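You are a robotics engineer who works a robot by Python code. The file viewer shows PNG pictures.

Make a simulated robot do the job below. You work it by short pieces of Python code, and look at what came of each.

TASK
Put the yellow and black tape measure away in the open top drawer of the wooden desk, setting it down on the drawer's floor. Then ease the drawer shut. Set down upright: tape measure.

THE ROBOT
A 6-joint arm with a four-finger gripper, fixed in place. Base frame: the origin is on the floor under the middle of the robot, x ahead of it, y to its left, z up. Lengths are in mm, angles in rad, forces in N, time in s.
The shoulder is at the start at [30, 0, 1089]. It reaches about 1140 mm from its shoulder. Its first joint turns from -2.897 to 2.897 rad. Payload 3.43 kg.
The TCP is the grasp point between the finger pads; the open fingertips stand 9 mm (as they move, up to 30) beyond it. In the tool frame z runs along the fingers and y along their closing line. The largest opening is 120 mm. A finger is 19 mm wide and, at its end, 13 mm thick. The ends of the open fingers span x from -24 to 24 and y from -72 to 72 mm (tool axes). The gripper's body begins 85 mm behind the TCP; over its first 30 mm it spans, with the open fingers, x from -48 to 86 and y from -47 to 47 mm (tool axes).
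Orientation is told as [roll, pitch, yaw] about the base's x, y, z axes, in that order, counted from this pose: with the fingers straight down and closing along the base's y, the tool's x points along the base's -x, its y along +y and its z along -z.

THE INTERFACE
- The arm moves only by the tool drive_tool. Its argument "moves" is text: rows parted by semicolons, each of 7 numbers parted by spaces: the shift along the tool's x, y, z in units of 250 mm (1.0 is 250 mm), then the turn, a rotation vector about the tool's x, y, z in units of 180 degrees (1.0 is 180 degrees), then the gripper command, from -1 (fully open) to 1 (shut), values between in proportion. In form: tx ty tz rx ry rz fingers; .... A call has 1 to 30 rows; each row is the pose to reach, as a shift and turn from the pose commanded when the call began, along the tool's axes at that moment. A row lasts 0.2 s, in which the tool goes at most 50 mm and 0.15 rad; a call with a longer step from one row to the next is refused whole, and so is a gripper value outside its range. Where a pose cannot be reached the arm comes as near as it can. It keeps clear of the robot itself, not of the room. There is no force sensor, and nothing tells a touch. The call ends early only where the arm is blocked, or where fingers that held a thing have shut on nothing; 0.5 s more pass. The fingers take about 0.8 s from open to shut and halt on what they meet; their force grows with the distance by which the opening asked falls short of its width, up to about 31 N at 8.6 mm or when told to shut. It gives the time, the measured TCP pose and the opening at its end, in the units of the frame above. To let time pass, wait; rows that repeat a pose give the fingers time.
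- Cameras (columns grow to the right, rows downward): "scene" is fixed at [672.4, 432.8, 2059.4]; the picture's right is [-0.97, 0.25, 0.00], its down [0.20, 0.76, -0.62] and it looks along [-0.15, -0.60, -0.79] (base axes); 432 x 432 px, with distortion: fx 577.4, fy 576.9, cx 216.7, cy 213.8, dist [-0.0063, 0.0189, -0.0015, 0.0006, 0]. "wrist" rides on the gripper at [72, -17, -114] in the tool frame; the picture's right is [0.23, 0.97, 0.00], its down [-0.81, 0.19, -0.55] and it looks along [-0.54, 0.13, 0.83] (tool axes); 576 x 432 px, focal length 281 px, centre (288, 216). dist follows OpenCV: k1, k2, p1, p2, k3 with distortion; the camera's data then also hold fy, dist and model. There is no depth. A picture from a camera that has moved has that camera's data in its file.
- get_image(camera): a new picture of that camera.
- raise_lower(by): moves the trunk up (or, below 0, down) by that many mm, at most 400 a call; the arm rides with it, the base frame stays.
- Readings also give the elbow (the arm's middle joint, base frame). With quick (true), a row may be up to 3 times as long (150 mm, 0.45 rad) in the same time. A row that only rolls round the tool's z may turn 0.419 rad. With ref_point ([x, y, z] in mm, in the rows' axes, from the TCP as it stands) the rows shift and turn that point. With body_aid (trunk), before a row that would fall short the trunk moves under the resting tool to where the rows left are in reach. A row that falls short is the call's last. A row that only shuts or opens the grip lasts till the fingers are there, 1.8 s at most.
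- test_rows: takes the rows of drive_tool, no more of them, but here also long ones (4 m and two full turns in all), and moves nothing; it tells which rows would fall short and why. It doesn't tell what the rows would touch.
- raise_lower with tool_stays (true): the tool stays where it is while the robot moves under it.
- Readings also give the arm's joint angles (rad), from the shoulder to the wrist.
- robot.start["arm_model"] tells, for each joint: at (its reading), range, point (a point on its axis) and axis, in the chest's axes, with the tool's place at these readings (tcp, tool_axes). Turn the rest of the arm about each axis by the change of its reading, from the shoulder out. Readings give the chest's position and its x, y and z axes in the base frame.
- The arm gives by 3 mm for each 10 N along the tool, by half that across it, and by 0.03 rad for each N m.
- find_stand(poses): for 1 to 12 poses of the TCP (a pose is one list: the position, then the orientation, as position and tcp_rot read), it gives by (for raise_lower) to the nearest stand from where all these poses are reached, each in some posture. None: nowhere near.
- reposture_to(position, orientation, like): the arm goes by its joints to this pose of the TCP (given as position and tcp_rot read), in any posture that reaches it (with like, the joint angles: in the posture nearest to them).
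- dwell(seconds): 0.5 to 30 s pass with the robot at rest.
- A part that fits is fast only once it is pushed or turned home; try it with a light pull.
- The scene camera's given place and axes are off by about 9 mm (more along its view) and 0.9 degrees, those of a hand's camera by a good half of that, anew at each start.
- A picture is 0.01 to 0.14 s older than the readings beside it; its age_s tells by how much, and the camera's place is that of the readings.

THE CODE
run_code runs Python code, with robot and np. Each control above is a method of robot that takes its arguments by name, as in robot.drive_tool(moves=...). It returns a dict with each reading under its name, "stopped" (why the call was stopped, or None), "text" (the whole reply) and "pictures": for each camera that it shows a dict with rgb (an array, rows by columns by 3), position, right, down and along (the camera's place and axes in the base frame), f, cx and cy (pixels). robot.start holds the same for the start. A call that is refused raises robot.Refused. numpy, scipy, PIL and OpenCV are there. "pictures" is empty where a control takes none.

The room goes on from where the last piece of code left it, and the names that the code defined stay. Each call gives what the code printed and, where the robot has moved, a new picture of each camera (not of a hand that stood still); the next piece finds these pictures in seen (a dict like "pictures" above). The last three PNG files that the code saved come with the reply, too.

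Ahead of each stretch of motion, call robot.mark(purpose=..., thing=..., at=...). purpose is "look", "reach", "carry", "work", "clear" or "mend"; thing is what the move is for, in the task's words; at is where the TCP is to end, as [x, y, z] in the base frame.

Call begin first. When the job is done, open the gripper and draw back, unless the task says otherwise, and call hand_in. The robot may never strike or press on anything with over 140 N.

Request:
begin()

```text
The code runs in /workdir/runs/start0.
t: 0.0
position: [198.8, -417.7, 1048.3]
tcp_rot: [0.0, 0.003, 0.0]
finger_gap: 119.8
joint angles: [1.187, 0.066, 0.0, 2.154, 0.0, 1.571, -1.187]
elbow: [40.4, -23.4, 1503.5]
trunk travel left (down, up): [-75.0, 465.0]
chest position: [1.3, -1.2, 1088.2]
chest axes: [[1.0, -0.0004, -0.001], [0.0004, 1.0, 0.0009], [0.001, -0.0009, 1.0]]
at 0 s; pictures: scene, wrist
```

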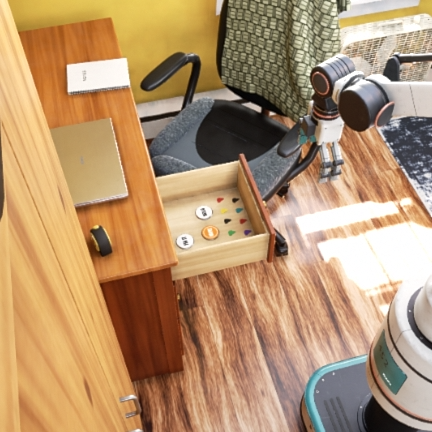

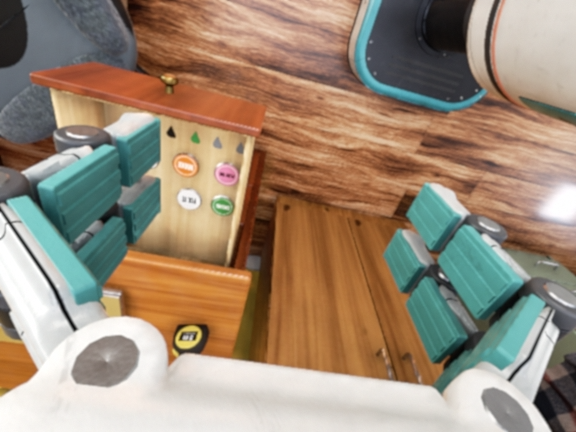

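```python
import numpy as np, cv2
from PIL import Image
s=robot.start
for k,v in s.items():
    if k!='pictures': print(k, v)
for c,p in s['pictures'].items():
    print(c,{k:v for k,v in p.items() if k!='rgb'})
def up(rgb,box,f,name):
    x0,y0,x1,y1=box
    im=cv2.resize(np.ascontiguousarray(rgb[y0:y1,x0:x1]),None,fx=f,fy=f,interpolation=cv2.INTER_CUBIC)
    Image.fromarray(im).save(name)
up(s['pictures']['scene']['rgb'],(0,0,432,432),2.5,'a.png')
up(s['pictures']['wrist']['rgb'],(0,0,576,432),2,'b.png')
up(s['pictures']['scene']['rgb'],(70,130,310,310),5,'c.png')
```

```text
stopped None
text t: 0.0
position: [198.8, -417.7, 1048.3]
tcp_rot: [0.0, 0.003, 0.0]
finger_gap: 119.8
joint angles: [1.187, 0.066, 0.0, 2.154, 0.0, 1.571, -1.187]
elbow: [40.4, -23.4, 1503.5]
trunk travel left (down, up): [-75.0, 465.0]
chest position: [1.3, -1.2, 1088.2]
chest axes: [[1.0, -0.0004, -0.001], [0.0004, 1.0, 0.0009], [0.001, -0.0009, 1.0]]
t 0.0
position [198.8, -417.7, 1048.3]
tcp_rot [0.0, 0.003, 0.0]
finger_gap 119.8
joint angles [1.187, 0.066, 0.0, 2.154, 0.0, 1.571, -1.187]
elbow [40.4, -23.4, 1503.5]
trunk travel left (down, up) [-75.0, 465.0]
chest position [1.3, -1.2, 1088.2]
chest axes [[1.0, -0.0004, -0.001], [0.0004, 1.0, 0.0009], [0.001, -0.0009, 1.0]]
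arm_model {'at': [1.187, 0.0672, 0.0, 2.15321, 0.0, 1.5708, -1.18665], 'range': [[-2.86234, 2.86234], [-0.90757, 1.46608], [0.0, 0.0], [0.48869, 2.9147], [-2.86234, 2.86234], [-2.00713, 2.00713], [-3.00197, 3.00197]], 'point': [[29.1, 0.9, -174.2], [29.0, 1.0, 0.8], [32.0, -6.6, 125.3], [39.0, -24.5, 415.9], [159.3, -322.0, 205.0], [196.7, -414.8, 205.1], [196.8, -414.8, 140.1]], 'axis': [[0.001, -0.0009, -1.0], [0.0, 0.0, 0.0], [0.0, 0.0, 0.0], [0.0, 0.0, 0.0], [0.3744, -0.9273, 0.0012], [0.9273, 0.3744, 0.0005], [0.0009, -0.001, -1.0]], 'slides': [False, False, False, False, False, False, False], 'tcp': [196.9, -415.0, -37.9], 'tool_axes': [[-1.0, 0.0005, -0.0009], [0.0004, 1.0, -0.001], [0.0009, -0.001, -1.0]]}
scene {'position': array([ 672.4,  432.8, 2059.4]), 'right': array([-0.9678,  0.2516,  0.    ]), 'down': array([ 0.1983,  0.7629, -0.6153]), 'along': array([-0.1548, -0.5955, -0.7883]), 'f': 577.4, 'cx': 216.7, 'cy': 213.8, 'fy': 576.9, 'dist': array([-0.0063,  0.0189, -0.0015,  0.0006,  0.    ]), 'model': 'radial', 'age_s': 0.041}
wrist {'position': array([ 128.3, -434.7, 1161.7]), 'right': array([-2.281e-01,  9.736e-01,  4.000e-04]), 'down': array([0.8131, 0.1903, 0.5502]), 'along': array([ 0.5355,  0.1258, -0.8351]), 'f': 281.2, 'cx': 288.0, 'cy': 216.0, 'age_s': 0.026}
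at 0 s; pictures: a.png, b.png, c.png
```

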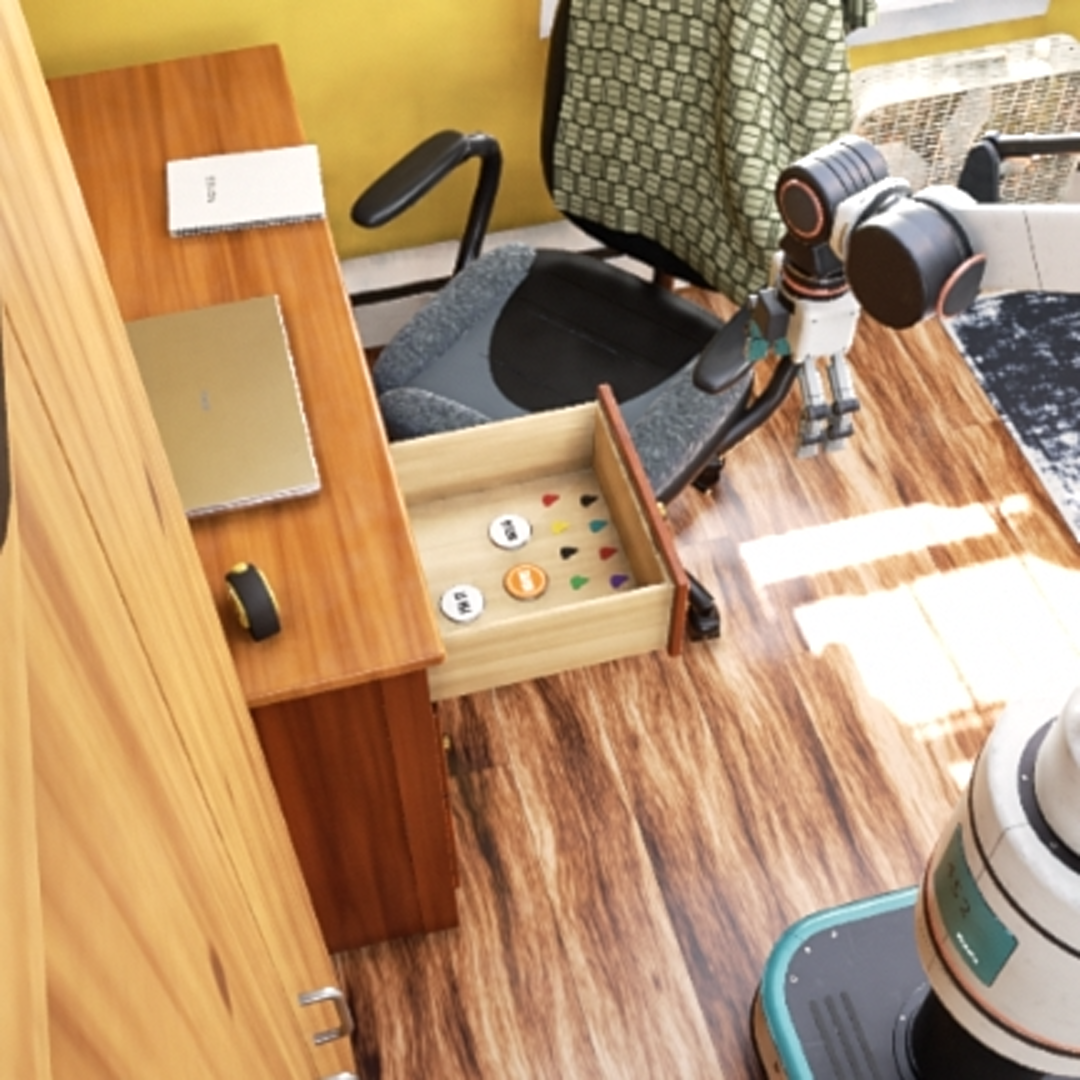

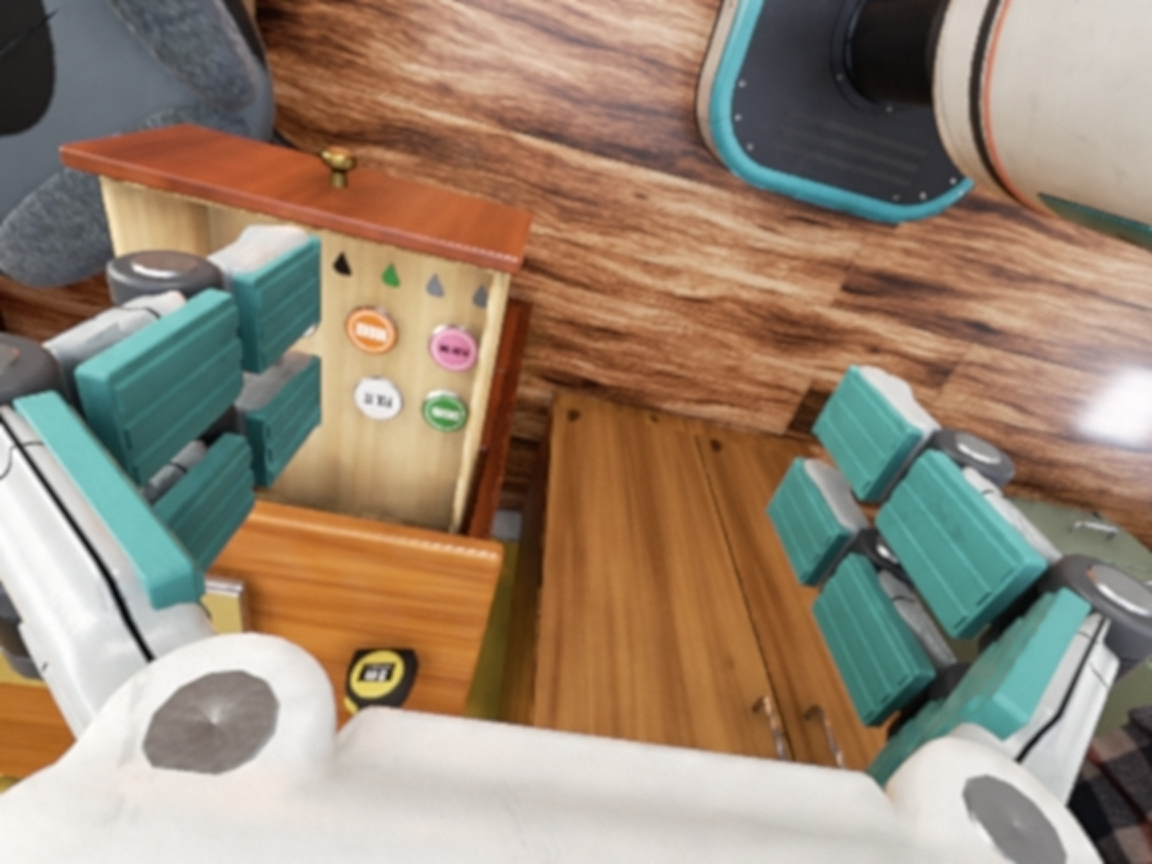

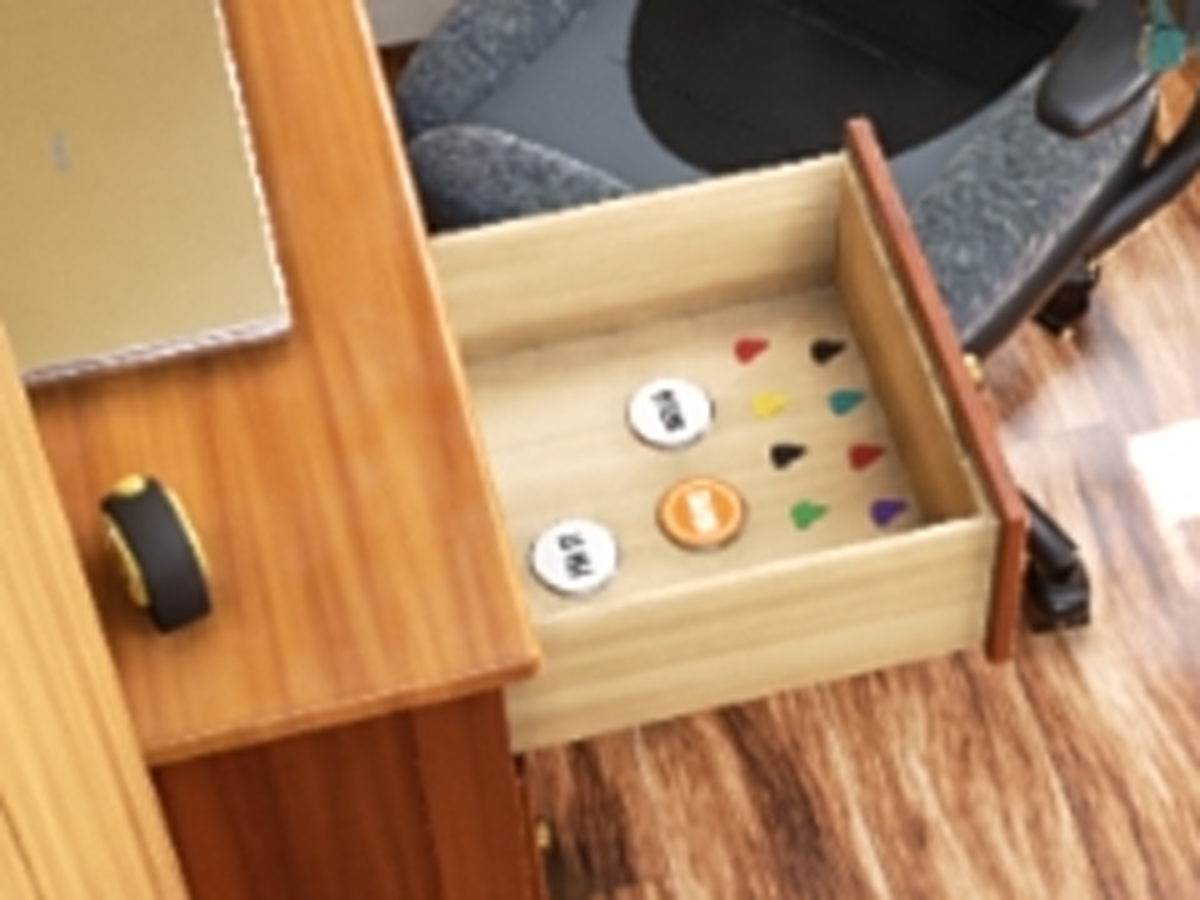

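```python
S0=s['pictures']['scene']; W0=s['pictures']['wrist']
def ray(p,u,v):
    if 'dist' in p:
        K=np.array([[p['f'],0,p['cx']],[0,p.get('fy',p['f']),p['cy']],[0,0,1]])
        x,y=cv2.undistortPoints(np.array([[[u,v]]],float),K,np.array(p['dist']))[0,0]
    else:
        x=(u-p['cx'])/p['f']; y=(v-p['cy'])/p['f']
    d=np.array(p['right'])*x+np.array(p['down'])*y+np.array(p['along'])
    return np.array(p['position'],float), d/np.linalg.norm(d)
def proj(p,P):
    q=np.array(P,float)-p['position']
    x=q@p['right']/(q@p['along']); y=q@p['down']/(q@p['along'])
    if 'dist' in p:
        k1,k2,p1,p2,k3=p['dist']; r2=x*x+y*y
        f=1+k1*r2+k2*r2*r2+k3*r2**3
        x,y=x*f+2*p1*x*y+p2*(r2+2*x*x), y*f+p1*(r2+2*y*y)+2*p2*x*y
    return np.array([p['cx']+p['f']*x,p['cy']+p.get('fy',p['f'])*y])
def tri(*obs):
    A=np.zeros((3,3));b=np.zeros(3);R=[]
    for p,u,v in obs:
        o,d=ray(p,u,v);M=np.eye(3)-np.outer(d,d);A+=M;b+=M@o;R.append((o,M))
    P=np.linalg.solve(A,b)
    return P.round(1),[round(float(np.linalg.norm(M@(P-o))),1) for o,M in R]
def onz(p,u,v,z):
    o,d=ray(p,u,v);return (o+d*(z-o[2])/d[2]).round(1)
def c2(u,v): return (70+(u+.5)/5-.5,130+(v+.5)/5-.5)
def b2(u,v): return ((u+.5)/2-.5,(v+.5)/2-.5)
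pairs={'orange':((702,512),(371,330)),'white fix':((574,556),(378,397)),'green pick':((808,514),(391,274)),'black pick':((787,455),(343,264)),
'desk corner':((538,660),(502,546)),'front top near':((1018,515),(517,265)),'front top far':((857,122),(62,151)),'knob':((972,368),(338,160)),'tape':((155,550),(380,680)),'laptop':((290,318),(243,586))}
for k,(a,b) in pairs.items(): print(k,tri((S0,*c2(*a)),(W0,*b2(*b))))
up(W0['rgb'],(150,300,240,370),10,'a.png')
up(S0['rgb'],(75,210,130,270),14,'b.png')
up(W0['rgb'],(10,40,290,300),4,'c.png')
```

```text
orange (array([ 420. , -602.3,  592.4]), [7.5, 7.5])
white fix (array([ 505.3, -592.2,  589. ]), [7.0, 7.0])
green pick (array([ 354.5, -585.4,  589.9]), [8.3, 8.3])
black pick (array([ 355.3, -634.3,  588.6]), [8.3, 8.3])
desk corner (array([ 556. , -420. ,  744.5]), [7.7, 7.7])
front top near (array([ 269.6, -454.5,  736.1]), [7.8, 7.8])
front top far (array([ 269.2, -796.4,  706.9]), [7.7, 7.7])
knob (array([ 241.7, -613.5,  666.2]), [9.6, 9.6])
tape (array([ 747.9, -519.6,  785.8]), [2.4, 2.4])
laptop (array([ 650.2, -673.4,  766.8]), [7.4, 7.4])
at 0 s; pictures: a.png, b.png, c.png
```

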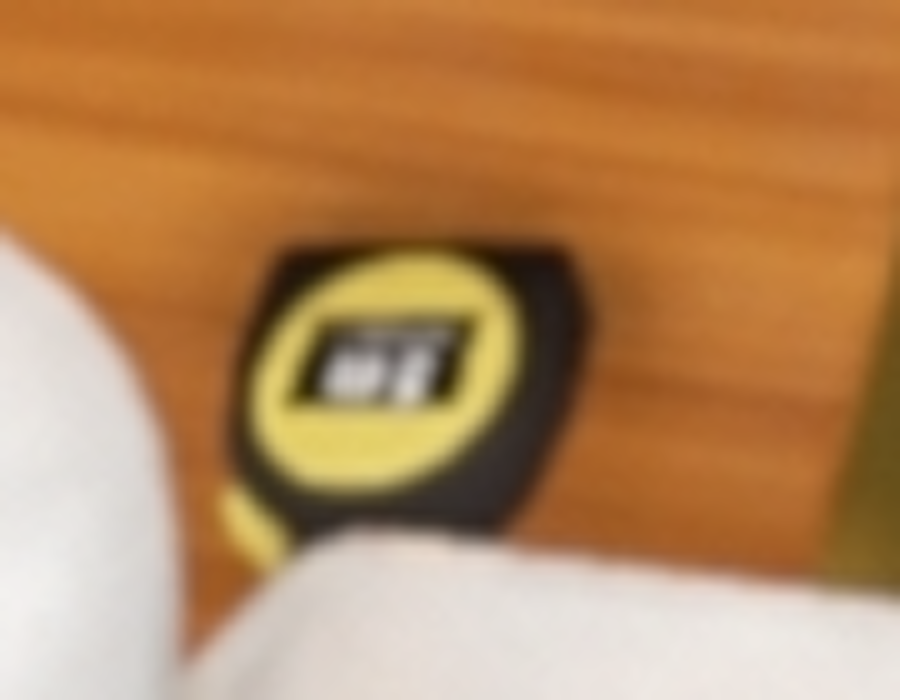

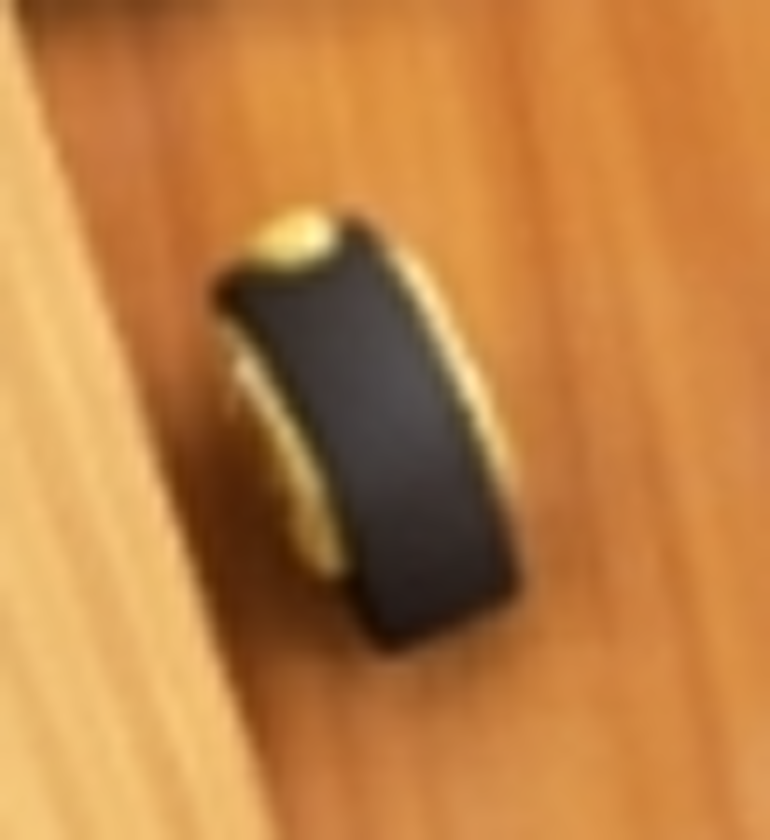

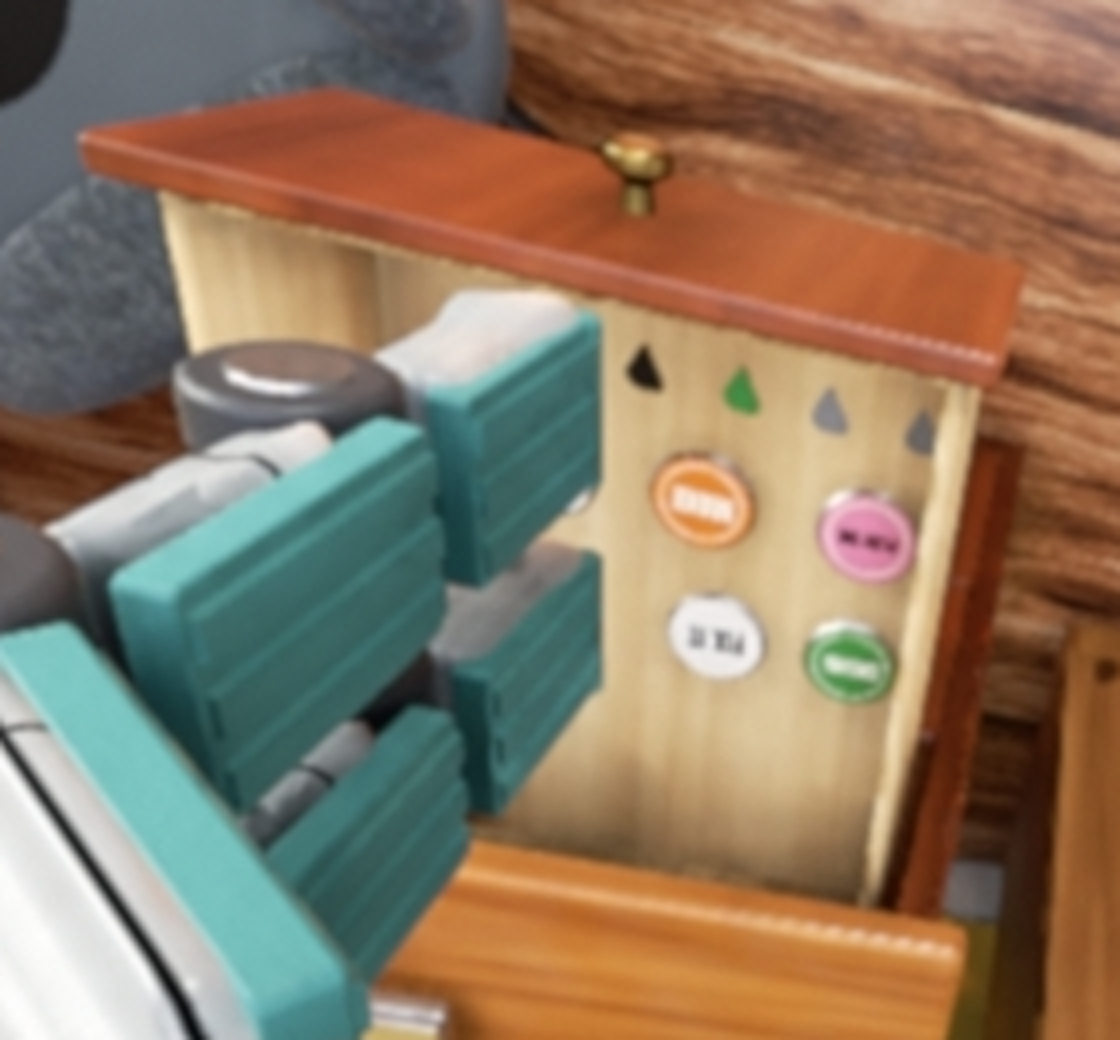

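```python
print('wardrobe bottom corner',onz(W0,*b2(555,392),0),onz(W0,*b2(555,392),60), onz(W0,*b2(810,440),60))
# vertical edge: plane from wrist cam, plane from scene cam
def a25(u,v): return ((u+.5)/2.5-.5,(v+.5)/2.5-.5)
for z in (300,600,900,1200):
    p1=onz(W0,*b2(555,392),z);p2=onz(W0,*b2(535,720),z)
    q1=onz(S0,*a25(330,950),z);q2=onz(S0,*a25(48,80),z)
    t=np.linalg.solve(np.c_[(p2-p1)[:2],-(q2-q1)[:2]],(q1-p1)[:2])
    print(z,p1+t[0]*(p2-p1))
print('tape base',onz(W0,150+27.5,300+24,750),onz(W0,150+57,300+24,750))
from scipy.spatial.transform import Rotation as Ro, Slerp
R0=np.diag([-1.,1,-1])
def Rm(rpy): return Ro.from_euler('xyz',rpy).as_matrix()@R0
cmdP=np.array(s['position'],float); cmdR=Rm(s['tcp_rot'])
def g(op): return 1-2*op/120
def rows(way,P=None,R=None):
    P=cmdP if P is None else P; R=cmdR if R is None else R
    out=[]
    for p,r,gr in way:
        t=R.T@(np.array(p)-P)/250; rv=Ro.from_matrix(R.T@r).as_rotvec()/np.pi
        out.append(' '.join('%.5f'%x for x in [*t,*rv,gr]))
    return '; '.join(out)
yaw=np.radians(-77)
print(robot.test_rows(moves=rows([([480,-560,1000],Rm([0,0,yaw/2]),-1),([745,-520,920],Rm([0,0,yaw]),-1),([745,-520,790],Rm([0,0,yaw]),-1),([745,-520,860],Rm([0,0,yaw]),-1),([495,-700,860],Rm([0,0,0]),-1),([495,-700,625],Rm([0,0,0]),-1),([495,-700,850],Rm([0,0,0]),-1)]))['text'])
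for pitch in (-0.5,-0.8,-1.0,-1.2):
    print(pitch,robot.find_stand(poses=[[200,-620,670,0,pitch,0],[400,-620,670,0,pitch,0],[560,-620,670,0,pitch,0],[495,-700,625,0,0,0]])['text'])
```

```text
wardrobe bottom corner [ 773.3 -335.3    0. ] [ 740.  -340.4   60. ] [729.5 274.2  60. ]
300 [ 756.92973848 -337.28954577  300.        ]
600 [ 759.32931017 -336.42932762  600.        ]
900 [ 761.82833619 -335.49124862  900.        ]
1200 [ 764.27723976 -334.2193832  1200.        ]
tape base [ 746.8 -555.9  750. ] [ 731.1 -488.5  750. ]
would fall short: row 6, 7 (row 6: joint 2 at its end (1 is at the shoulder); short by 58.0 mm and 0.0 rad; another posture of the arm reaches the last pose; with body_aid the robot looks for a place from which the rows are in reach)
-0.5 by: None
-0.8 by: None
-1.0 by: None
-1.2 by: None
at 0 s; pictures: scene, wrist
```

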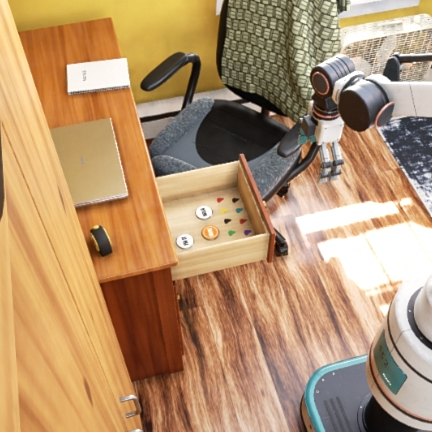

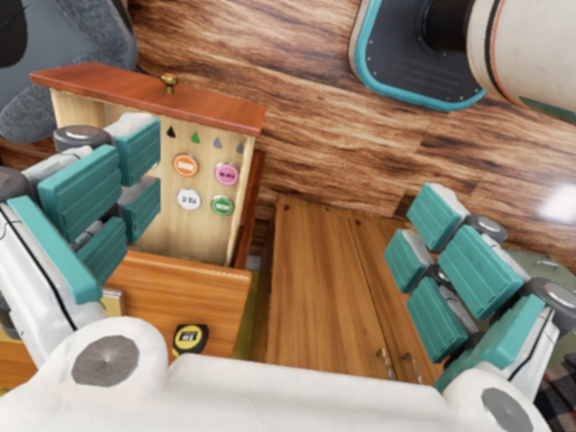

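```python
for P in ([495,-700,625],[495,-700,640],[495,-700,660],[495,-680,635],[480,-660,635],[420,-740,635],[745,-520,795]):
    print(P,[robot.find_stand(poses=[P+[0,0,y]])['text'] for y in (0,-1.57)])
for pitch in (0,-0.5,-0.8,-1.0):
    print(pitch,robot.find_stand(poses=[[200,-620,670,0,pitch,0],[400,-620,670,0,pitch,0],[560,-620,670,0,pitch,0]])['text'])
# emulate trunk 75 lower by raising targets
for P in ([495,-700,625],[495,-700,635],[495,-720,635],[510,-720,635],[495,-700,615],[495,-700,650]):
    Q=np.array(P)+[0,0,75]
    print(P,robot.test_rows(moves=rows([([495,-700,900],Rm([0,0,-1.57]),-1),(Q,Rm([0,0,-1.57]),-1)]))['text'])
def ik(P,R,sh=1089):
    w=np.array(P)-243*R[:,2]
    r=np.hypot(w[0]-30,w[1])-143;z=w[2]-sh;d=np.hypot(r,z)
    q2=np.arctan2(r,z)-np.arccos((416**2+d*d-349**2)/(2*416*d))
    q4=np.pi-np.arccos((416**2+349**2-d*d)/(2*416*349))
    return round(q2,3),round(q4,3)
print(ik(cmdP,cmdR),ik([495,-700,635],Rm([0,0,0]),1014),ik([745,-520,795],Rm([0,0,0]),1014),ik([745,-520,900],Rm([0,0,0]),1014))
print('white badge2',onz(S0,*c2(670,412),590),'fix',onz(S0,*c2(574,556),590),'far floor edge',onz(S0,*c2(835,285),588),onz(S0,*c2(470,365),588))
```

```text
[495, -700, 625] ['by: None', 'by: None']
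[495, -700, 640] ['by: None', 'by: None']
[495, -700, 660] ['by: None', 'by: None']
[495, -680, 635] ['by: None', 'by: None']
[480, -660, 635] ['by: 0.0', 'by: 0.0']
[420, -740, 635] ['by: None', 'by: None']
[745, -520, 795] ['by: None', 'by: None']
0 by: 0.0
-0.5 by: 0.0
-0.8 by: 0.0
-1.0 by: 0.0
[495, -700, 625] every row is in reach
[495, -700, 635] every row is in reach
[495, -720, 635] every row is in reach
[510, -720, 635] would fall short: row 2 (row 2: joint 2 at its end (1 is at the shoulder); short by 10.0 mm and 0.0 rad; the last pose is in reach with the trunk moved by -50.0 mm; with body_aid the robot looks for a place from which the rows are in reach)
[495, -700, 615] every row is in reach
[495, -700, 650] every row is in reach
(np.float64(0.075), np.float64(2.151)) (np.float64(1.417), np.float64(0.763)) (np.float64(1.311), np.float64(0.499)) (np.float64(1.231), np.float64(0.367))
white badge2 [ 423. -695.  590.] fix [ 508.1 -599.2  590. ] far floor edge [ 289.7 -774.1  588. ] [ 540.4 -767.7  588. ]
at 0 s; pictures: scene, wrist
```

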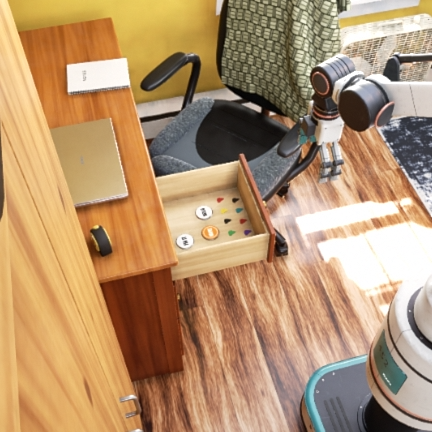

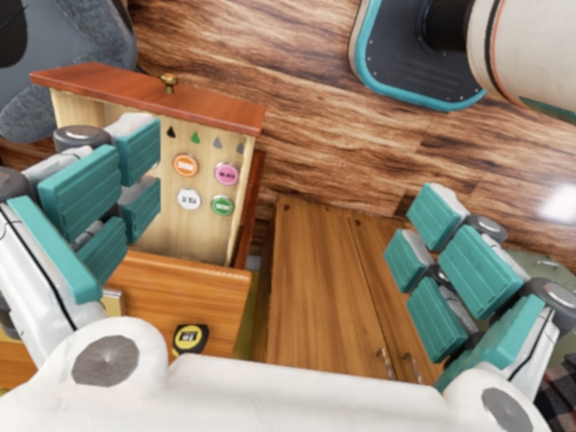

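```python
def prof(n,a=0.25,b=0.3):
    t=(np.arange(400)+.5)/400
    v=np.minimum(1,np.minimum(t/a if a>0 else 1,(1-t)/b if b>0 else 1))
    c=np.r_[0,np.cumsum(v)];c/=c[-1]
    return np.interp(np.arange(1,n+1)/n,np.linspace(0,1,401),c)
def seg(P0,Ra,P1,Rb,n,g0,g1,a=0.25,b=0.3,ctrl=None):
    sl=Slerp([0,1],Ro.from_matrix([Ra,Rb]));out=[]
    pts=[np.array(P0,float)]+[np.array(c,float) for c in (ctrl or [])]+[np.array(P1,float)]
    for u in prof(n,a,b):
        u=min(1,max(0,u));q=list(pts)
        while len(q)>1:q=[q[i]*(1-u)+q[i+1]*u for i in range(len(q)-1)]
        out.append((q[0],sl(u).as_matrix(),g0+(g1-g0)*u))
    return out
def steps(way):
    P,R=cmdP,cmdR;m=[0,0]
    for p,r,_ in way:
        m=[max(m[0],np.linalg.norm(p-P)),max(m[1],Ro.from_matrix(R.T@r).magnitude())];P,R=p,r
    return np.round(m,3)
def go(way,**k):
    global cmdP,cmdR,last
    last=robot.drive_tool(moves=rows(way),**k)
    cmdP,cmdR=np.array(way[-1][0],float),way[-1][1]
    print(last['text']);print('cmd',cmdP.round(1),Ro.from_matrix(cmdR@R0).as_euler('xyz').round(3))
    return last
Rg=Rm([0,0.26,np.radians(103)]);Ppre=np.array([746,-510,890.])
print(robot.test_rows(moves=rows([(Ppre+[0,0,60],Rg,-1),([750,-520,860],Rg,-1),([490,-700,920],Rm([0,.26,1.57]),-1),([490,-700,690],Rm([0,.26,1.57]),-1)]))['text'])
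robot.mark(purpose='reach',thing='yellow and black tape measure',at=[750,-520,802])
r=robot.raise_lower(by=-60);print(r['text'])
W1=robot.get_image(camera='wrist')['pictures']['wrist']
cmdP=np.array(r['position'],float);cmdR=Rm(r['tcp_rot'])
way=seg(cmdP,cmdR,Ppre,Rg,18,-1,-1,ctrl=[[560,-500,985]])
print(steps(way));t=robot.test_rows(moves=rows(way))['text'];print(t)
if t.startswith('every'): go(way)
```

```text
every row is in reach
t: 1.3
position: [199.6, -416.5, 988.8]
tcp_rot: [0.002, 0.003, -0.002]
finger_gap: 119.8
joint angles: [1.187, 0.068, 0.0, 2.154, 0.0, 1.573, -1.185]
elbow: [40.1, -26.5, 1446.5]
trunk travel left (down, up): [-15.0, 525.0]
chest position: [1.0, -2.1, 1029.4]
chest axes: [[1.0, 0.0, -0.001], [0.0, 1.0, 0.0009], [0.001, -0.0009, 1.0]]
[50.392  0.139]
every row is in reach
Traceback (most recent call last):
  File "code5", line 34, in <module>
    if t.startswith('every'): go(way)
                              ~~^^^^^
  File "code5", line 22, in go
    last=robot.drive_tool(moves=rows(way),**k)
Refused: row 5 steps farther than a row can; nothing moved
at 1 s; pictures: scene, wrist
```

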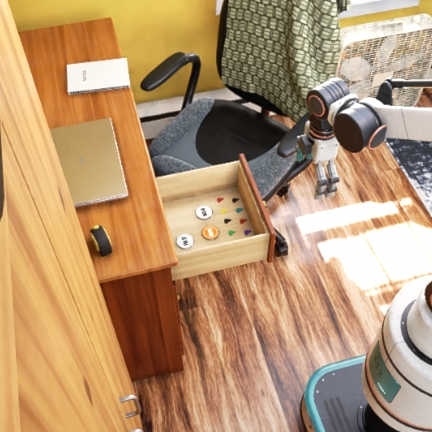

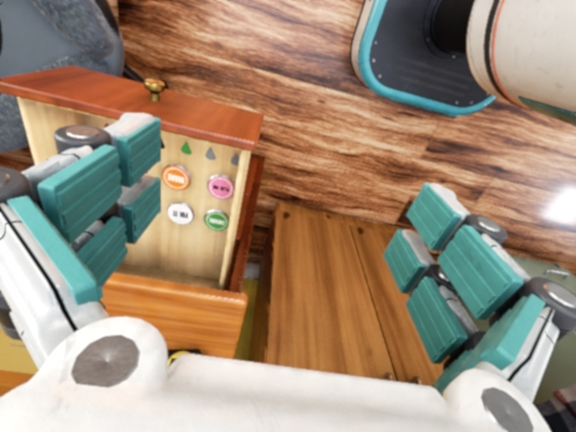

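```python
S1=seen['scene'];W1=seen['wrist'];r1=r
way=seg(cmdP,cmdR,Ppre,Rg,20,-1,-1,ctrl=[[560,-500,985]])
print(steps(way))
robot.mark(purpose='reach',thing='yellow and black tape measure',at=[750,-520,802])
r2=go(way)
```

```text
[45.821  0.125]
t: 6.3
position: [745.7, -509.6, 892.8]
tcp_rot: [-0.004, 0.264, 1.801]
finger_gap: 119.8
joint angles: [0.571, 1.038, 0.0, 1.855, -0.182, 1.377, -2.353]
elbow: [330.7, -193.0, 1240.4]
joints allow a turn about the tool's z of: [5.236, -0.524]
trunk travel left (down, up): [-15.0, 525.0]
chest position: [4.0, -1.4, 1028.1]
chest axes: [[1.0, 0.0, -0.0037], [0.0, 1.0, 0.0016], [0.0037, -0.0016, 1.0]]
cmd [ 746. -510.  890.] [0.    0.26  1.798]
at 6 s; pictures: scene, wrist
```

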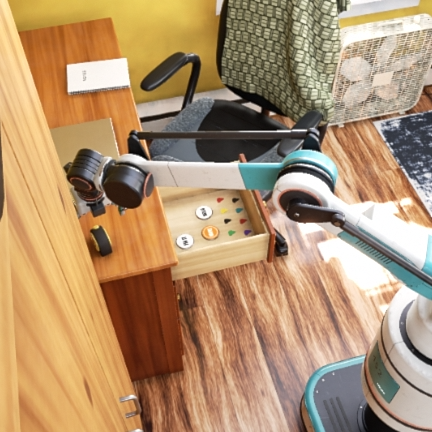

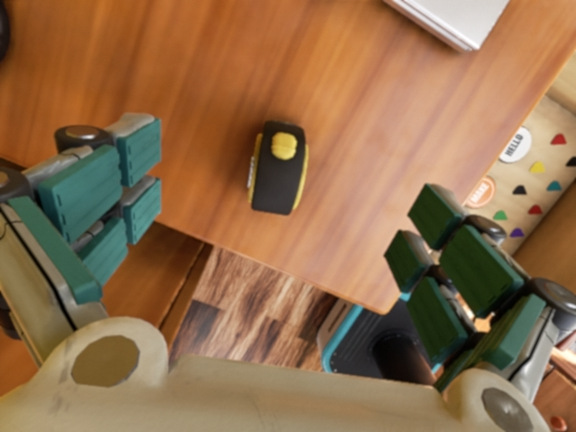

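```python
S2=seen['scene'];W2=seen['wrist']
print({k:v for k,v in W2.items() if k!='rgb'})
def grid(rgb,box,f,name,st=10,pts=(),gam=1):
    x0,y0,x1,y1=box
    im=cv2.resize(np.ascontiguousarray(rgb[y0:y1,x0:x1]),None,fx=f,fy=f,interpolation=cv2.INTER_CUBIC)
    if gam!=1: im=(255*(im/255.)**gam).astype(np.uint8)
    for x in range(-(-x0//st)*st,x1,st):
        X=int((x-x0+.5)*f);cv2.line(im,(X,0),(X,8),(0,255,255),1);cv2.putText(im,str(x),(X-12,20),0,.4,(0,255,255),1)
    for y in range(-(-y0//st)*st,y1,st):
        Y=int((y-y0+.5)*f);cv2.line(im,(0,Y),(8,Y),(0,255,255),1);cv2.putText(im,str(y),(10,Y+4),0,.4,(0,255,255),1)
    for u,v in pts: cv2.circle(im,(int((u-x0+.5)*f),int((v-y0+.5)*f)),2,(255,0,255),-1)
    Image.fromarray(im).save(name)
grid(W2['rgb'],(220,105,340,225),8,'a.png',gam=.7)
grid(W2['rgb'],(360,20,576,330),4,'b.png',st=20)
grid(W1['rgb'],(0,50,280,310),4,'c.png',st=20)
```

```text
{'position': array([ 772.8, -546.1, 1022.8]), 'right': array([-0.8964, -0.4398,  0.0549]), 'down': array([-0.4011,  0.8577,  0.3217]), 'along': array([-0.1886,  0.2664, -0.9452]), 'f': 281.2, 'cx': 288.0, 'cy': 216.0, 'age_s': 0.017}
at 6 s; pictures: a.png, b.png, c.png
```

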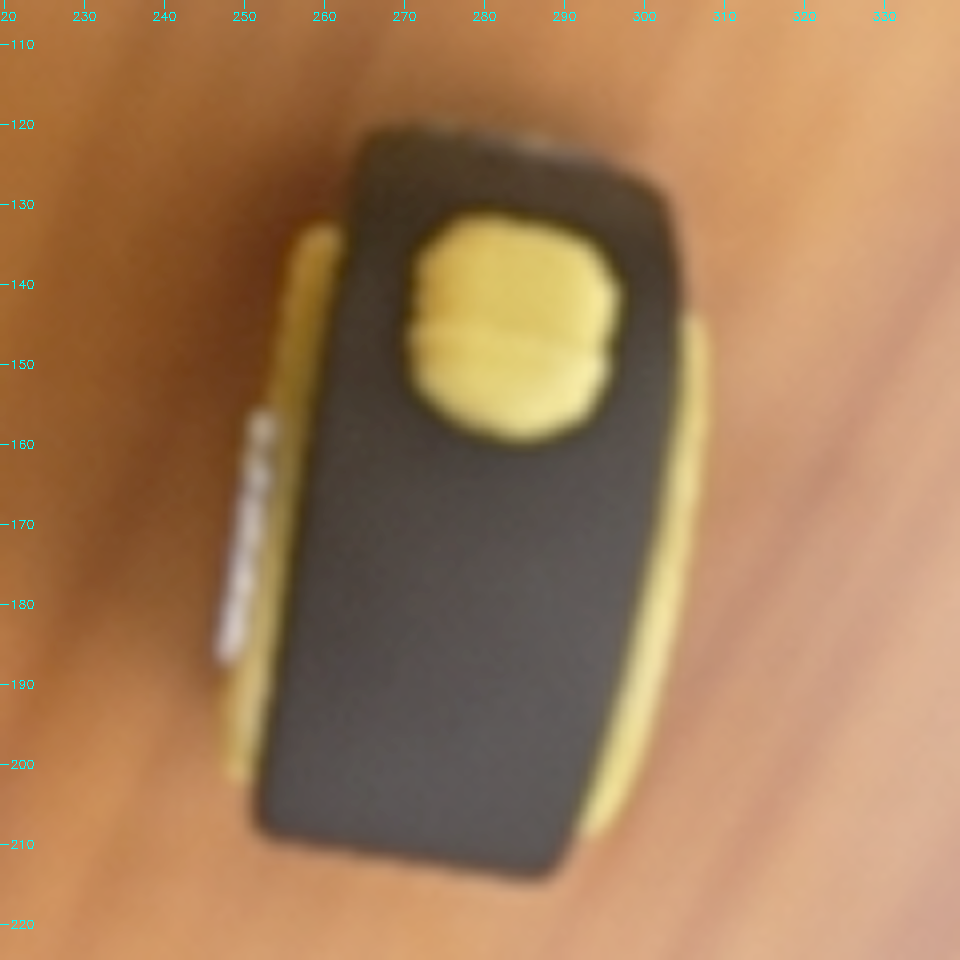

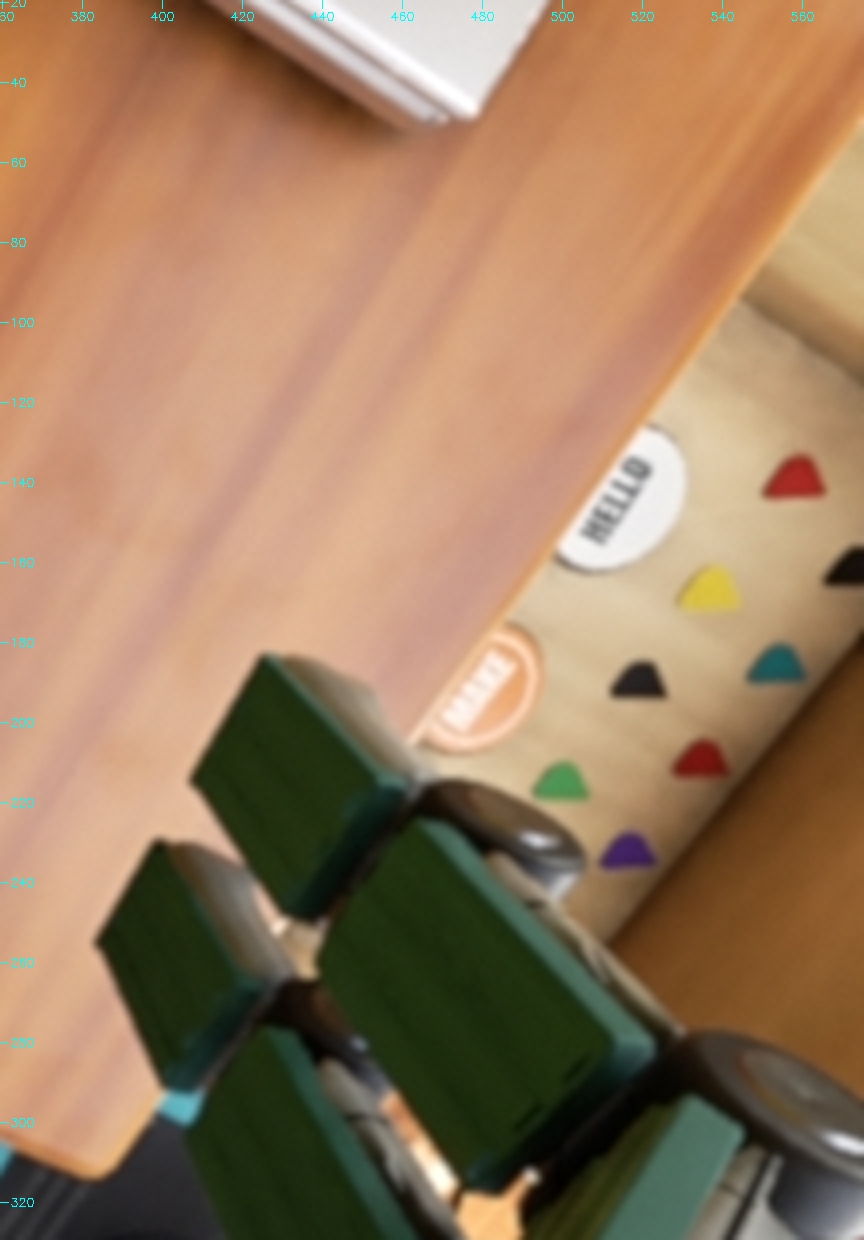

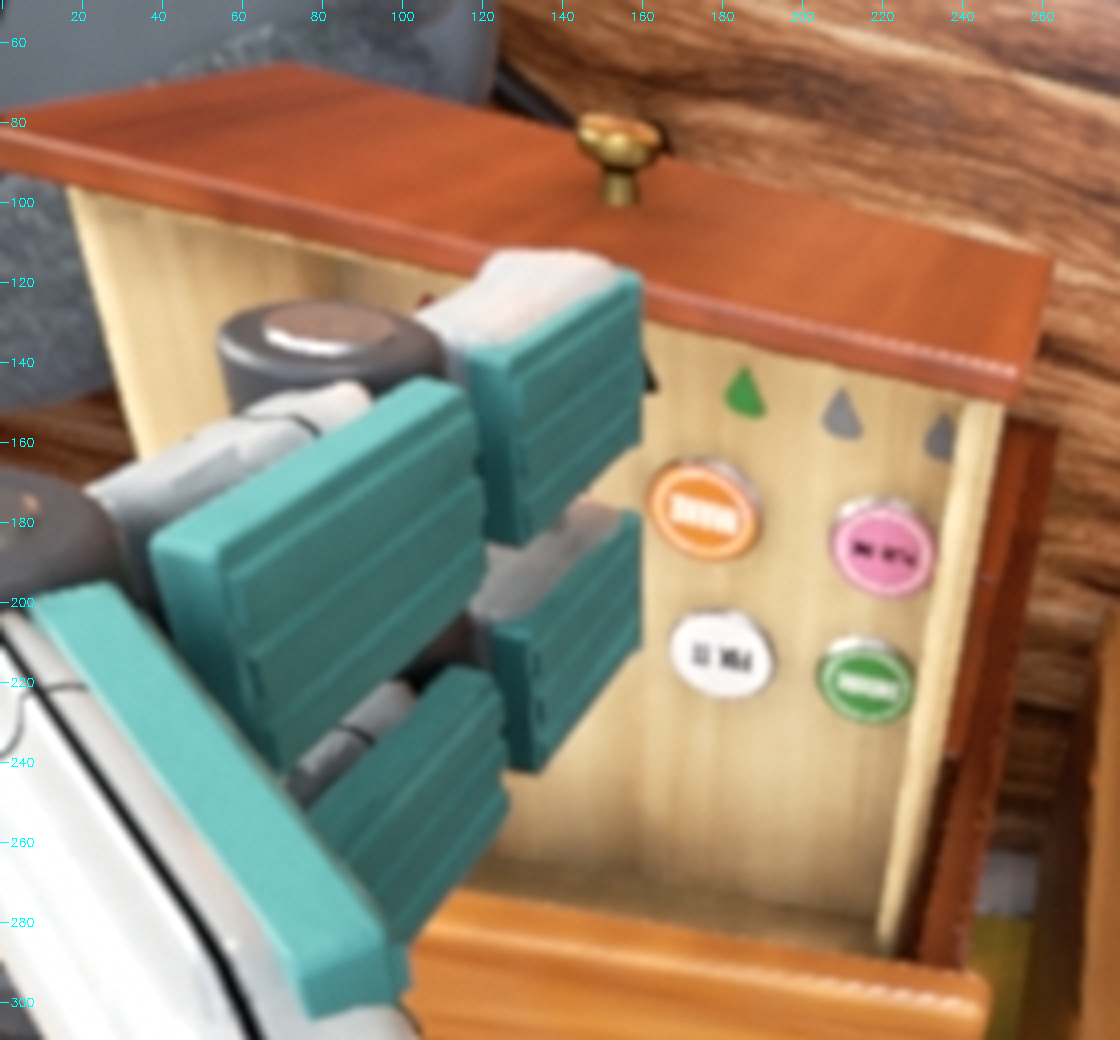

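```python
from scipy.optimize import least_squares
def cr(x0,y0,f): return lambda u,v:(x0+(u+.5)/f-.5,y0+(v+.5)/f-.5)
w0=cr(10,40,4);w1=cr(0,50,4);w2=cr(360,20,4);w2t=cr(220,105,8);s0t=cr(75,210,14);w0t=cr(150,300,10)
cams={'S':S0,'W0':W0,'W1':W1,'W2':W2}
obs={
'orange':{'S':c2(702,512),'W0':w0(702,503),'W1':w1(703,513),'W2':w2(478,690)},
'fix':{'S':c2(574,556),'W0':w0(716,638),'W1':w1(722,658)},
'hello':{'S':c2(670,411),'W2':w2(617,499)},
'green':{'S':c2(807,514),'W0':w0(741,393),'W1':w1(745,395),'W2':w2(562,783)},
'black':{'S':c2(786,455),'W0':w0(644,371),'W2':w2(639,682)},
'yellow':{'S':c2(768,404),'W2':w2(710,590)},
'red':{'S':c2(749,349),'W2':w2(795,479)},
'teal':{'S':c2(845,402),'W2':w2(777,665)},
'dred':{'S':c2(865,456),'W2':w2(701,760)},
'purple':{'S':c2(887,512),'W2':w2(629,853)},
'deskc':{'S':c2(538,660),'W0':w0(958,944),'W1':w1(985,1000),'W2':w2(103,1177)},
'laptop':{'S':c2(289,314),'W0':b2(243,592),'W2':w2(474,117)},
'ftn':{'S':c2(1026,515),'W0':w0(1003,360),'W1':w1(1022,374)},
'ftf':{'S':c2(864,118),'W0':w0(80,135)},
'fbn':{'S':c2(1010,659),'W0':w0(1024,266),'W1':w1(1053,258)},
'fbf':{'W0':w0(335,88),'W1':w1(288,62)},
'knob':{'S':c2(972,368),'W0':w0(637,157),'W1':w1(620,138)},
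'button':{'S':s0t(297,238),'W2':w2t(512,335),'W0':w0t(252,530)},
}
fing=[((1,1,0),(426.1,183.6)),((1,1,1),(407.4,214.1)),((-1,1,1),(399.6,229.9)),((-1,1,0),(383.6,255.1)),((1,-1,0),(159.6,119.6)),((1,-1,1),(159.9,159.6)),((-1,-1,1),(159.6,178.4)),((-1,-1,0),(159.9,210.9))]
Rt=Rm(r2['tcp_rot']);WT=dict(W2);WT['position']=Rt.T@(W2['position']-r2['position'])
for k in('right','down','along'):WT[k]=Rt.T@W2[k]
def adj(p,x):
    A=np.c_[p['right'],p['down'],p['along']];q=dict(p)
    q['position']=p['position']+A@x[:3];B=A@Ro.from_rotvec(x[3:6]).as_matrix()
    q['right'],q['down'],q['along']=B.T;return q
picks=['green','black','yellow','red','teal','dred','purple']
loose={'button':3,'knob':2,'deskc':1.5,'laptop':1.5,'ftn':1.5,'ftf':1.5,'fbn':1.5,'fbf':2}
def BA():
    names=list(obs);wn=[c for c in cams if c!='S'];n0=15+6*len(wn)
    x0=np.r_[np.zeros(12),24,5,9,np.zeros(6*len(wn)),np.concatenate([tri(*[(cams[c],*uv) for c,uv in obs[n].items()])[0] for n in names])]
    def C(x):
        d={'S':adj(cams['S'],x[:6])}
        for i,c in enumerate(wn): d[c]=adj(cams[c],x[6:12]+x[15+6*i:21+6*i])
        return d
    def f(x):
        cs=C(x);P=dict(zip(names,x[n0:].reshape(-1,3)));r=[]
        for n in names:
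            for c,uv in obs[n].items(): r+=list((proj(cs[c],P[n])-uv)/(.4*loose.get(n,1)))
        wt=adj(WT,x[6:12])
        for (sx,sy,i),uv in fing: r+=list((proj(wt,[sx*x[12+i],sy*60,x[14]])-uv)/1.2)
        r+=list(x[:6]/[5,5,8,.009,.009,.009])+list(x[6:12]/[3,3,4,.005,.005,.005])+list((x[12:15]-[23.5,5.5,8])/[1,1,1.5])
        r+=list((x[15:n0].reshape(-1,6)/[.7,.7,.7,.002,.002,.002]).ravel())
        zs=np.array([P[n][2] for n in picks]);r+=list((zs-zs.mean())/.5)
        r+=[(P['ftn'][2]-P['ftf'][2]),(P['fbn'][2]-P['fbf'][2])]
        return np.array(r)
    o=least_squares(f,x0,x_scale='jac');x=o.x
    sd=np.sqrt(np.diag(np.linalg.inv(o.jac.T@o.jac)))
    print('cost',o.cost,len(o.fun)-len(x),'\nS',x[:6].round(4),'\nW',x[6:12].round(4),x[12:15].round(1))
    for n,p,e in zip(names,x[n0:].reshape(-1,3),sd[n0:].reshape(-1,3)):print(n,p.round(1),e.round(1))
    return C(x),dict(zip(names,x[n0:].reshape(-1,3))),x
np.set_printoptions(suppress=True)
CS,PT,X=BA()
zd=PT['deskc'][2]
print('base',onz(CS['W0'],*w0t(278,243),zd),onz(CS['W0'],*w0t(570,243),zd),onz(CS['S'],*s0t(385,655),zd),onz(CS['S'],*s0t(522,595),zd))
for nm,uv,h in [('L disc a',(300,228),35),('L disc b',(228,782),35),('R disc a',(705,318),35),('R disc b',(605,838),35),('back L',(255,833),45),('back R',(555,882),45),('front L',(365,128),20),('front R',(665,185),20),('clip a',(262,412),55),('clip b',(228,660),55)]:
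    print(nm,onz(CS['W2'],*w2t(*uv),zd+h))
```

```text
cost 26.527021780038993 69 
S [ 2.0876  2.0212  5.6339 -0.0074 -0.0004  0.0104] 
W [ 0.6039  3.918   8.6265 -0.0099  0.0024 -0.0091] [22.9  4.9  7.3]
orange [ 428.1 -587.7  600.1] [1.2 1.5 2.8]
fix [ 512.4 -576.6  599.9] [1.6 1.6 3.2]
hello [ 427.4 -669.7  599.5] [1.9 1.9 3.4]
green [ 364.8 -572.4  594.6] [1.2 1.5 2.9]
black [ 365.  -620.3  594.5] [1.3 1.7 2.9]
yellow [ 364.8 -661.6  594.5] [1.5 1.8 2.9]
red [ 364.8 -708.7  594.5] [1.6 2.  2.9]
teal [ 317.  -651.2  594.4] [1.6 1.8 2.9]
dred [ 316.9 -606.4  594.4] [1.5 1.7 2.9]
purple [ 316.  -560.7  594.5] [1.5 1.6 2.9]
deskc [ 561.2 -408.3  754.8] [1.1 1.  2.3]
laptop [ 651.3 -654.3  781.7] [1.2 1.4 2.3]
ftn [ 273.7 -443.9  729.9] [1.3 1.  2.9]
ftf [ 273.  -764.1  729.7] [1.5 2.7 3. ]
fbn [ 273.3 -445.1  581.7] [1.5 1.4 4.1]
fbf [ 271.8 -761.7  581.7] [1.9 3.3 4.2]
knob [ 249.2 -601.1  662.4] [1.6 2.4 5.3]
button [ 754.1 -528.2  824.6] [1.1 1.1 3.1]
base [ 758.3 -547.5  754.8] [ 741.9 -481.2  754.8] [ 754.5 -477.   754.8] [ 726.9 -483.9  754.8]
L disc a [ 774.1 -525.5  789.8]
L disc b [ 757.8 -472.   789.8]
R disc a [ 735.2 -535.5  789.8]
R disc b [ 719.6 -483.6  789.8]
back L [ 753.7 -471.3  799.8]
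back R [ 724.2 -479.7  799.8]
front L [ 772.7 -536.2  774.8]
front R [ 742.9 -545.   774.8]
clip a [ 770.1 -511.   809.8]
clip b [ 763.6 -488.9  809.8]
at 6 s; pictures: none, as the robot has not moved
```

```python
def onplane(p,u,v,P,n):
    o,d=ray(p,u,v);n=np.array(n,float);return (o+d*((np.array(P)-o)@n)/(d@n)).round(1)
a=np.radians(16.5);nrm=np.array([np.cos(a),np.sin(a),0])
for nm,uv in [('c',(385,372)),('top',(345,492)),('bot',(428,252)),('l',(252,400)),('r',(522,340))]:
    print(nm,onplane(CS['W0'],*w0t(*uv),[727.4,-509.5,0],nrm))
for uv in [(278,243),(570,243)]: print('base',onplane(CS['W0'],*w0t(*uv),[732,-508.5,0],nrm))
print('desk front edge',[onz(CS['W2'],*w2(*uv),758) for uv in [(860,122),(420,735),(150,1125)]],[onz(CS['W1'],*w1(*uv),740) for uv in [(450,888),(970,972)]])
print('far floor edge',[onz(CS['W2'],*w2(*uv),594) for uv in [(745,300),(862,382)]],onz(CS['S'],*c2(835,285),594),onz(CS['S'],*c2(470,365),594))
print('far wall top',[onplane(CS['S'],*c2(*uv),[0,-750,0],[0,1,0]) for uv in [(840,155),(435,238)]],[onplane(CS['W1'],*w1(*uv),[0,-750,0],[0,1,0]) for uv in [(72,190),(142,455)]])
Rg=Rm([0,0.26,np.radians(106.5)])
for z in (806,812):
    print(z, 'pad centre', (np.array([746,-500,z])+Rg[:,2]*14).round(1))
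```

```text
c [ 727.8 -510.7  801. ]
top [ 727.8 -511.   828.2]
bot [ 727.5 -509.8  771.6]
l [ 735.5 -536.8  806.8]
r [ 719.8 -483.8  794.2]
base [ 742.7 -544.6  764.9]
base [ 723.5 -479.7  767. ]
desk front edge [array([ 563.7, -704.2,  758. ]), array([ 563.6, -554.1,  758. ]), array([ 561. , -429.5,  758. ])] [array([ 561. , -649.2,  740. ]), array([ 560.5, -417.4,  740. ])]
far floor edge [array([ 428.4, -746.9,  594. ]), array([ 367. , -746.6,  594. ])] [ 295.4 -747.   594. ] [ 542.4 -744.4  594. ]
far wall top [array([ 293.9, -750. ,  716.5]), array([ 553.3, -750. ,  716. ])] [array([ 292.2, -750. ,  715. ]), array([ 385. , -750. ,  716.2])]
806 pad centre [ 747.  -503.5  792.5]
812 pad centre [ 747.  -503.5  798.5]
at 6 s; pictures: none, as the robot has not moved
```

```python
Pg=np.array([746,-502.5,808.5])
way=seg(cmdP,cmdR,Pg,Rg,6,-1,g(66),a=.3,b=.5,ctrl=[[745,-500,855]])
print(steps(way),robot.test_rows(moves=rows(way))['text'])
robot.mark(purpose='reach',thing='yellow and black tape measure',at=Pg.tolist())
r3=go(way)
```

```text
[22.42   0.017] every row is in reach
t: 8.0
position: [746.8, -502.2, 811.0]
tcp_rot: [-0.003, 0.261, 1.857]
finger_gap: 66.2
joint angles: [0.565, 1.119, 0.0, 2.005, -0.173, 1.37, -2.403]
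elbow: [347.5, -198.6, 1210.9]
joints allow a turn about the tool's z of: [5.411, -0.524]
trunk travel left (down, up): [-15.0, 525.0]
chest position: [4.2, -1.5, 1028.1]
chest axes: [[1.0, 0.0, -0.0039], [0.0, 1.0, 0.0017], [0.0039, -0.0017, 1.0]]
cmd [ 746.  -502.5  808.5] [0.    0.26  1.859]
at 8 s; pictures: scene, wrist
```

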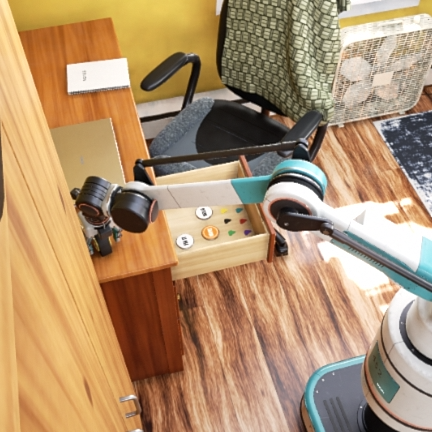

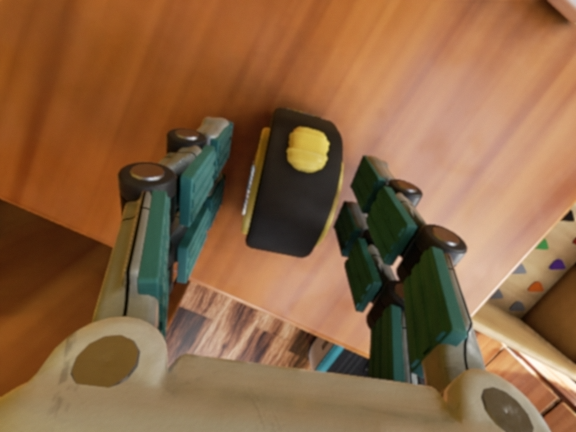

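```python
S3=seen['scene'];W3=seen['wrist']
grid(W3['rgb'],(170,90,430,300),4,'a.png',st=20,gam=.7)
A2=adj(W2,X[6:12]);A3=adj(W3,X[6:12])
def ortho(p,x0,x1,y0,y1,z,sc=1):
    xs=np.arange(x0,x1,1/sc);ys=np.arange(y0,y1,1/sc);XX,YY=np.meshgrid(xs,ys)
    uv=proj(p,np.stack([XX,YY,np.full_like(XX,z)],-1).reshape(-1,3)).reshape(2,*XX.shape).astype(np.float32)
    return cv2.remap(np.ascontiguousarray(p['rgb']),uv[0],uv[1],cv2.INTER_CUBIC)
def hp(i):
    i=i.astype(np.float32).mean(2);return cv2.GaussianBlur(i,None,1.2)-cv2.GaussianBlur(i,None,6)
for z in range(748,782,3):
    a_=hp(ortho(A2,690,860,-620,-560,z));b_=hp(ortho(A3,690,860,-620,-560,z))
    print(z,round(float(np.corrcoef(a_.ravel(),b_.ravel())[0,1]),3))
Image.fromarray(np.hstack([ortho(A2,696,796,-555,-455,802,5),ortho(A3,696,796,-555,-455,802,5)])).save('b.png')
grid(S3['rgb'],(60,165,170,275),8,'c.png',st=20)
```

```text
748 0.034
751 0.034
754 0.034
757 0.035
760 0.035
763 0.034
766 0.033
769 0.033
772 0.032
775 0.031
778 0.03
781 0.028
at 8 s; pictures: a.png, b.png, c.png
```

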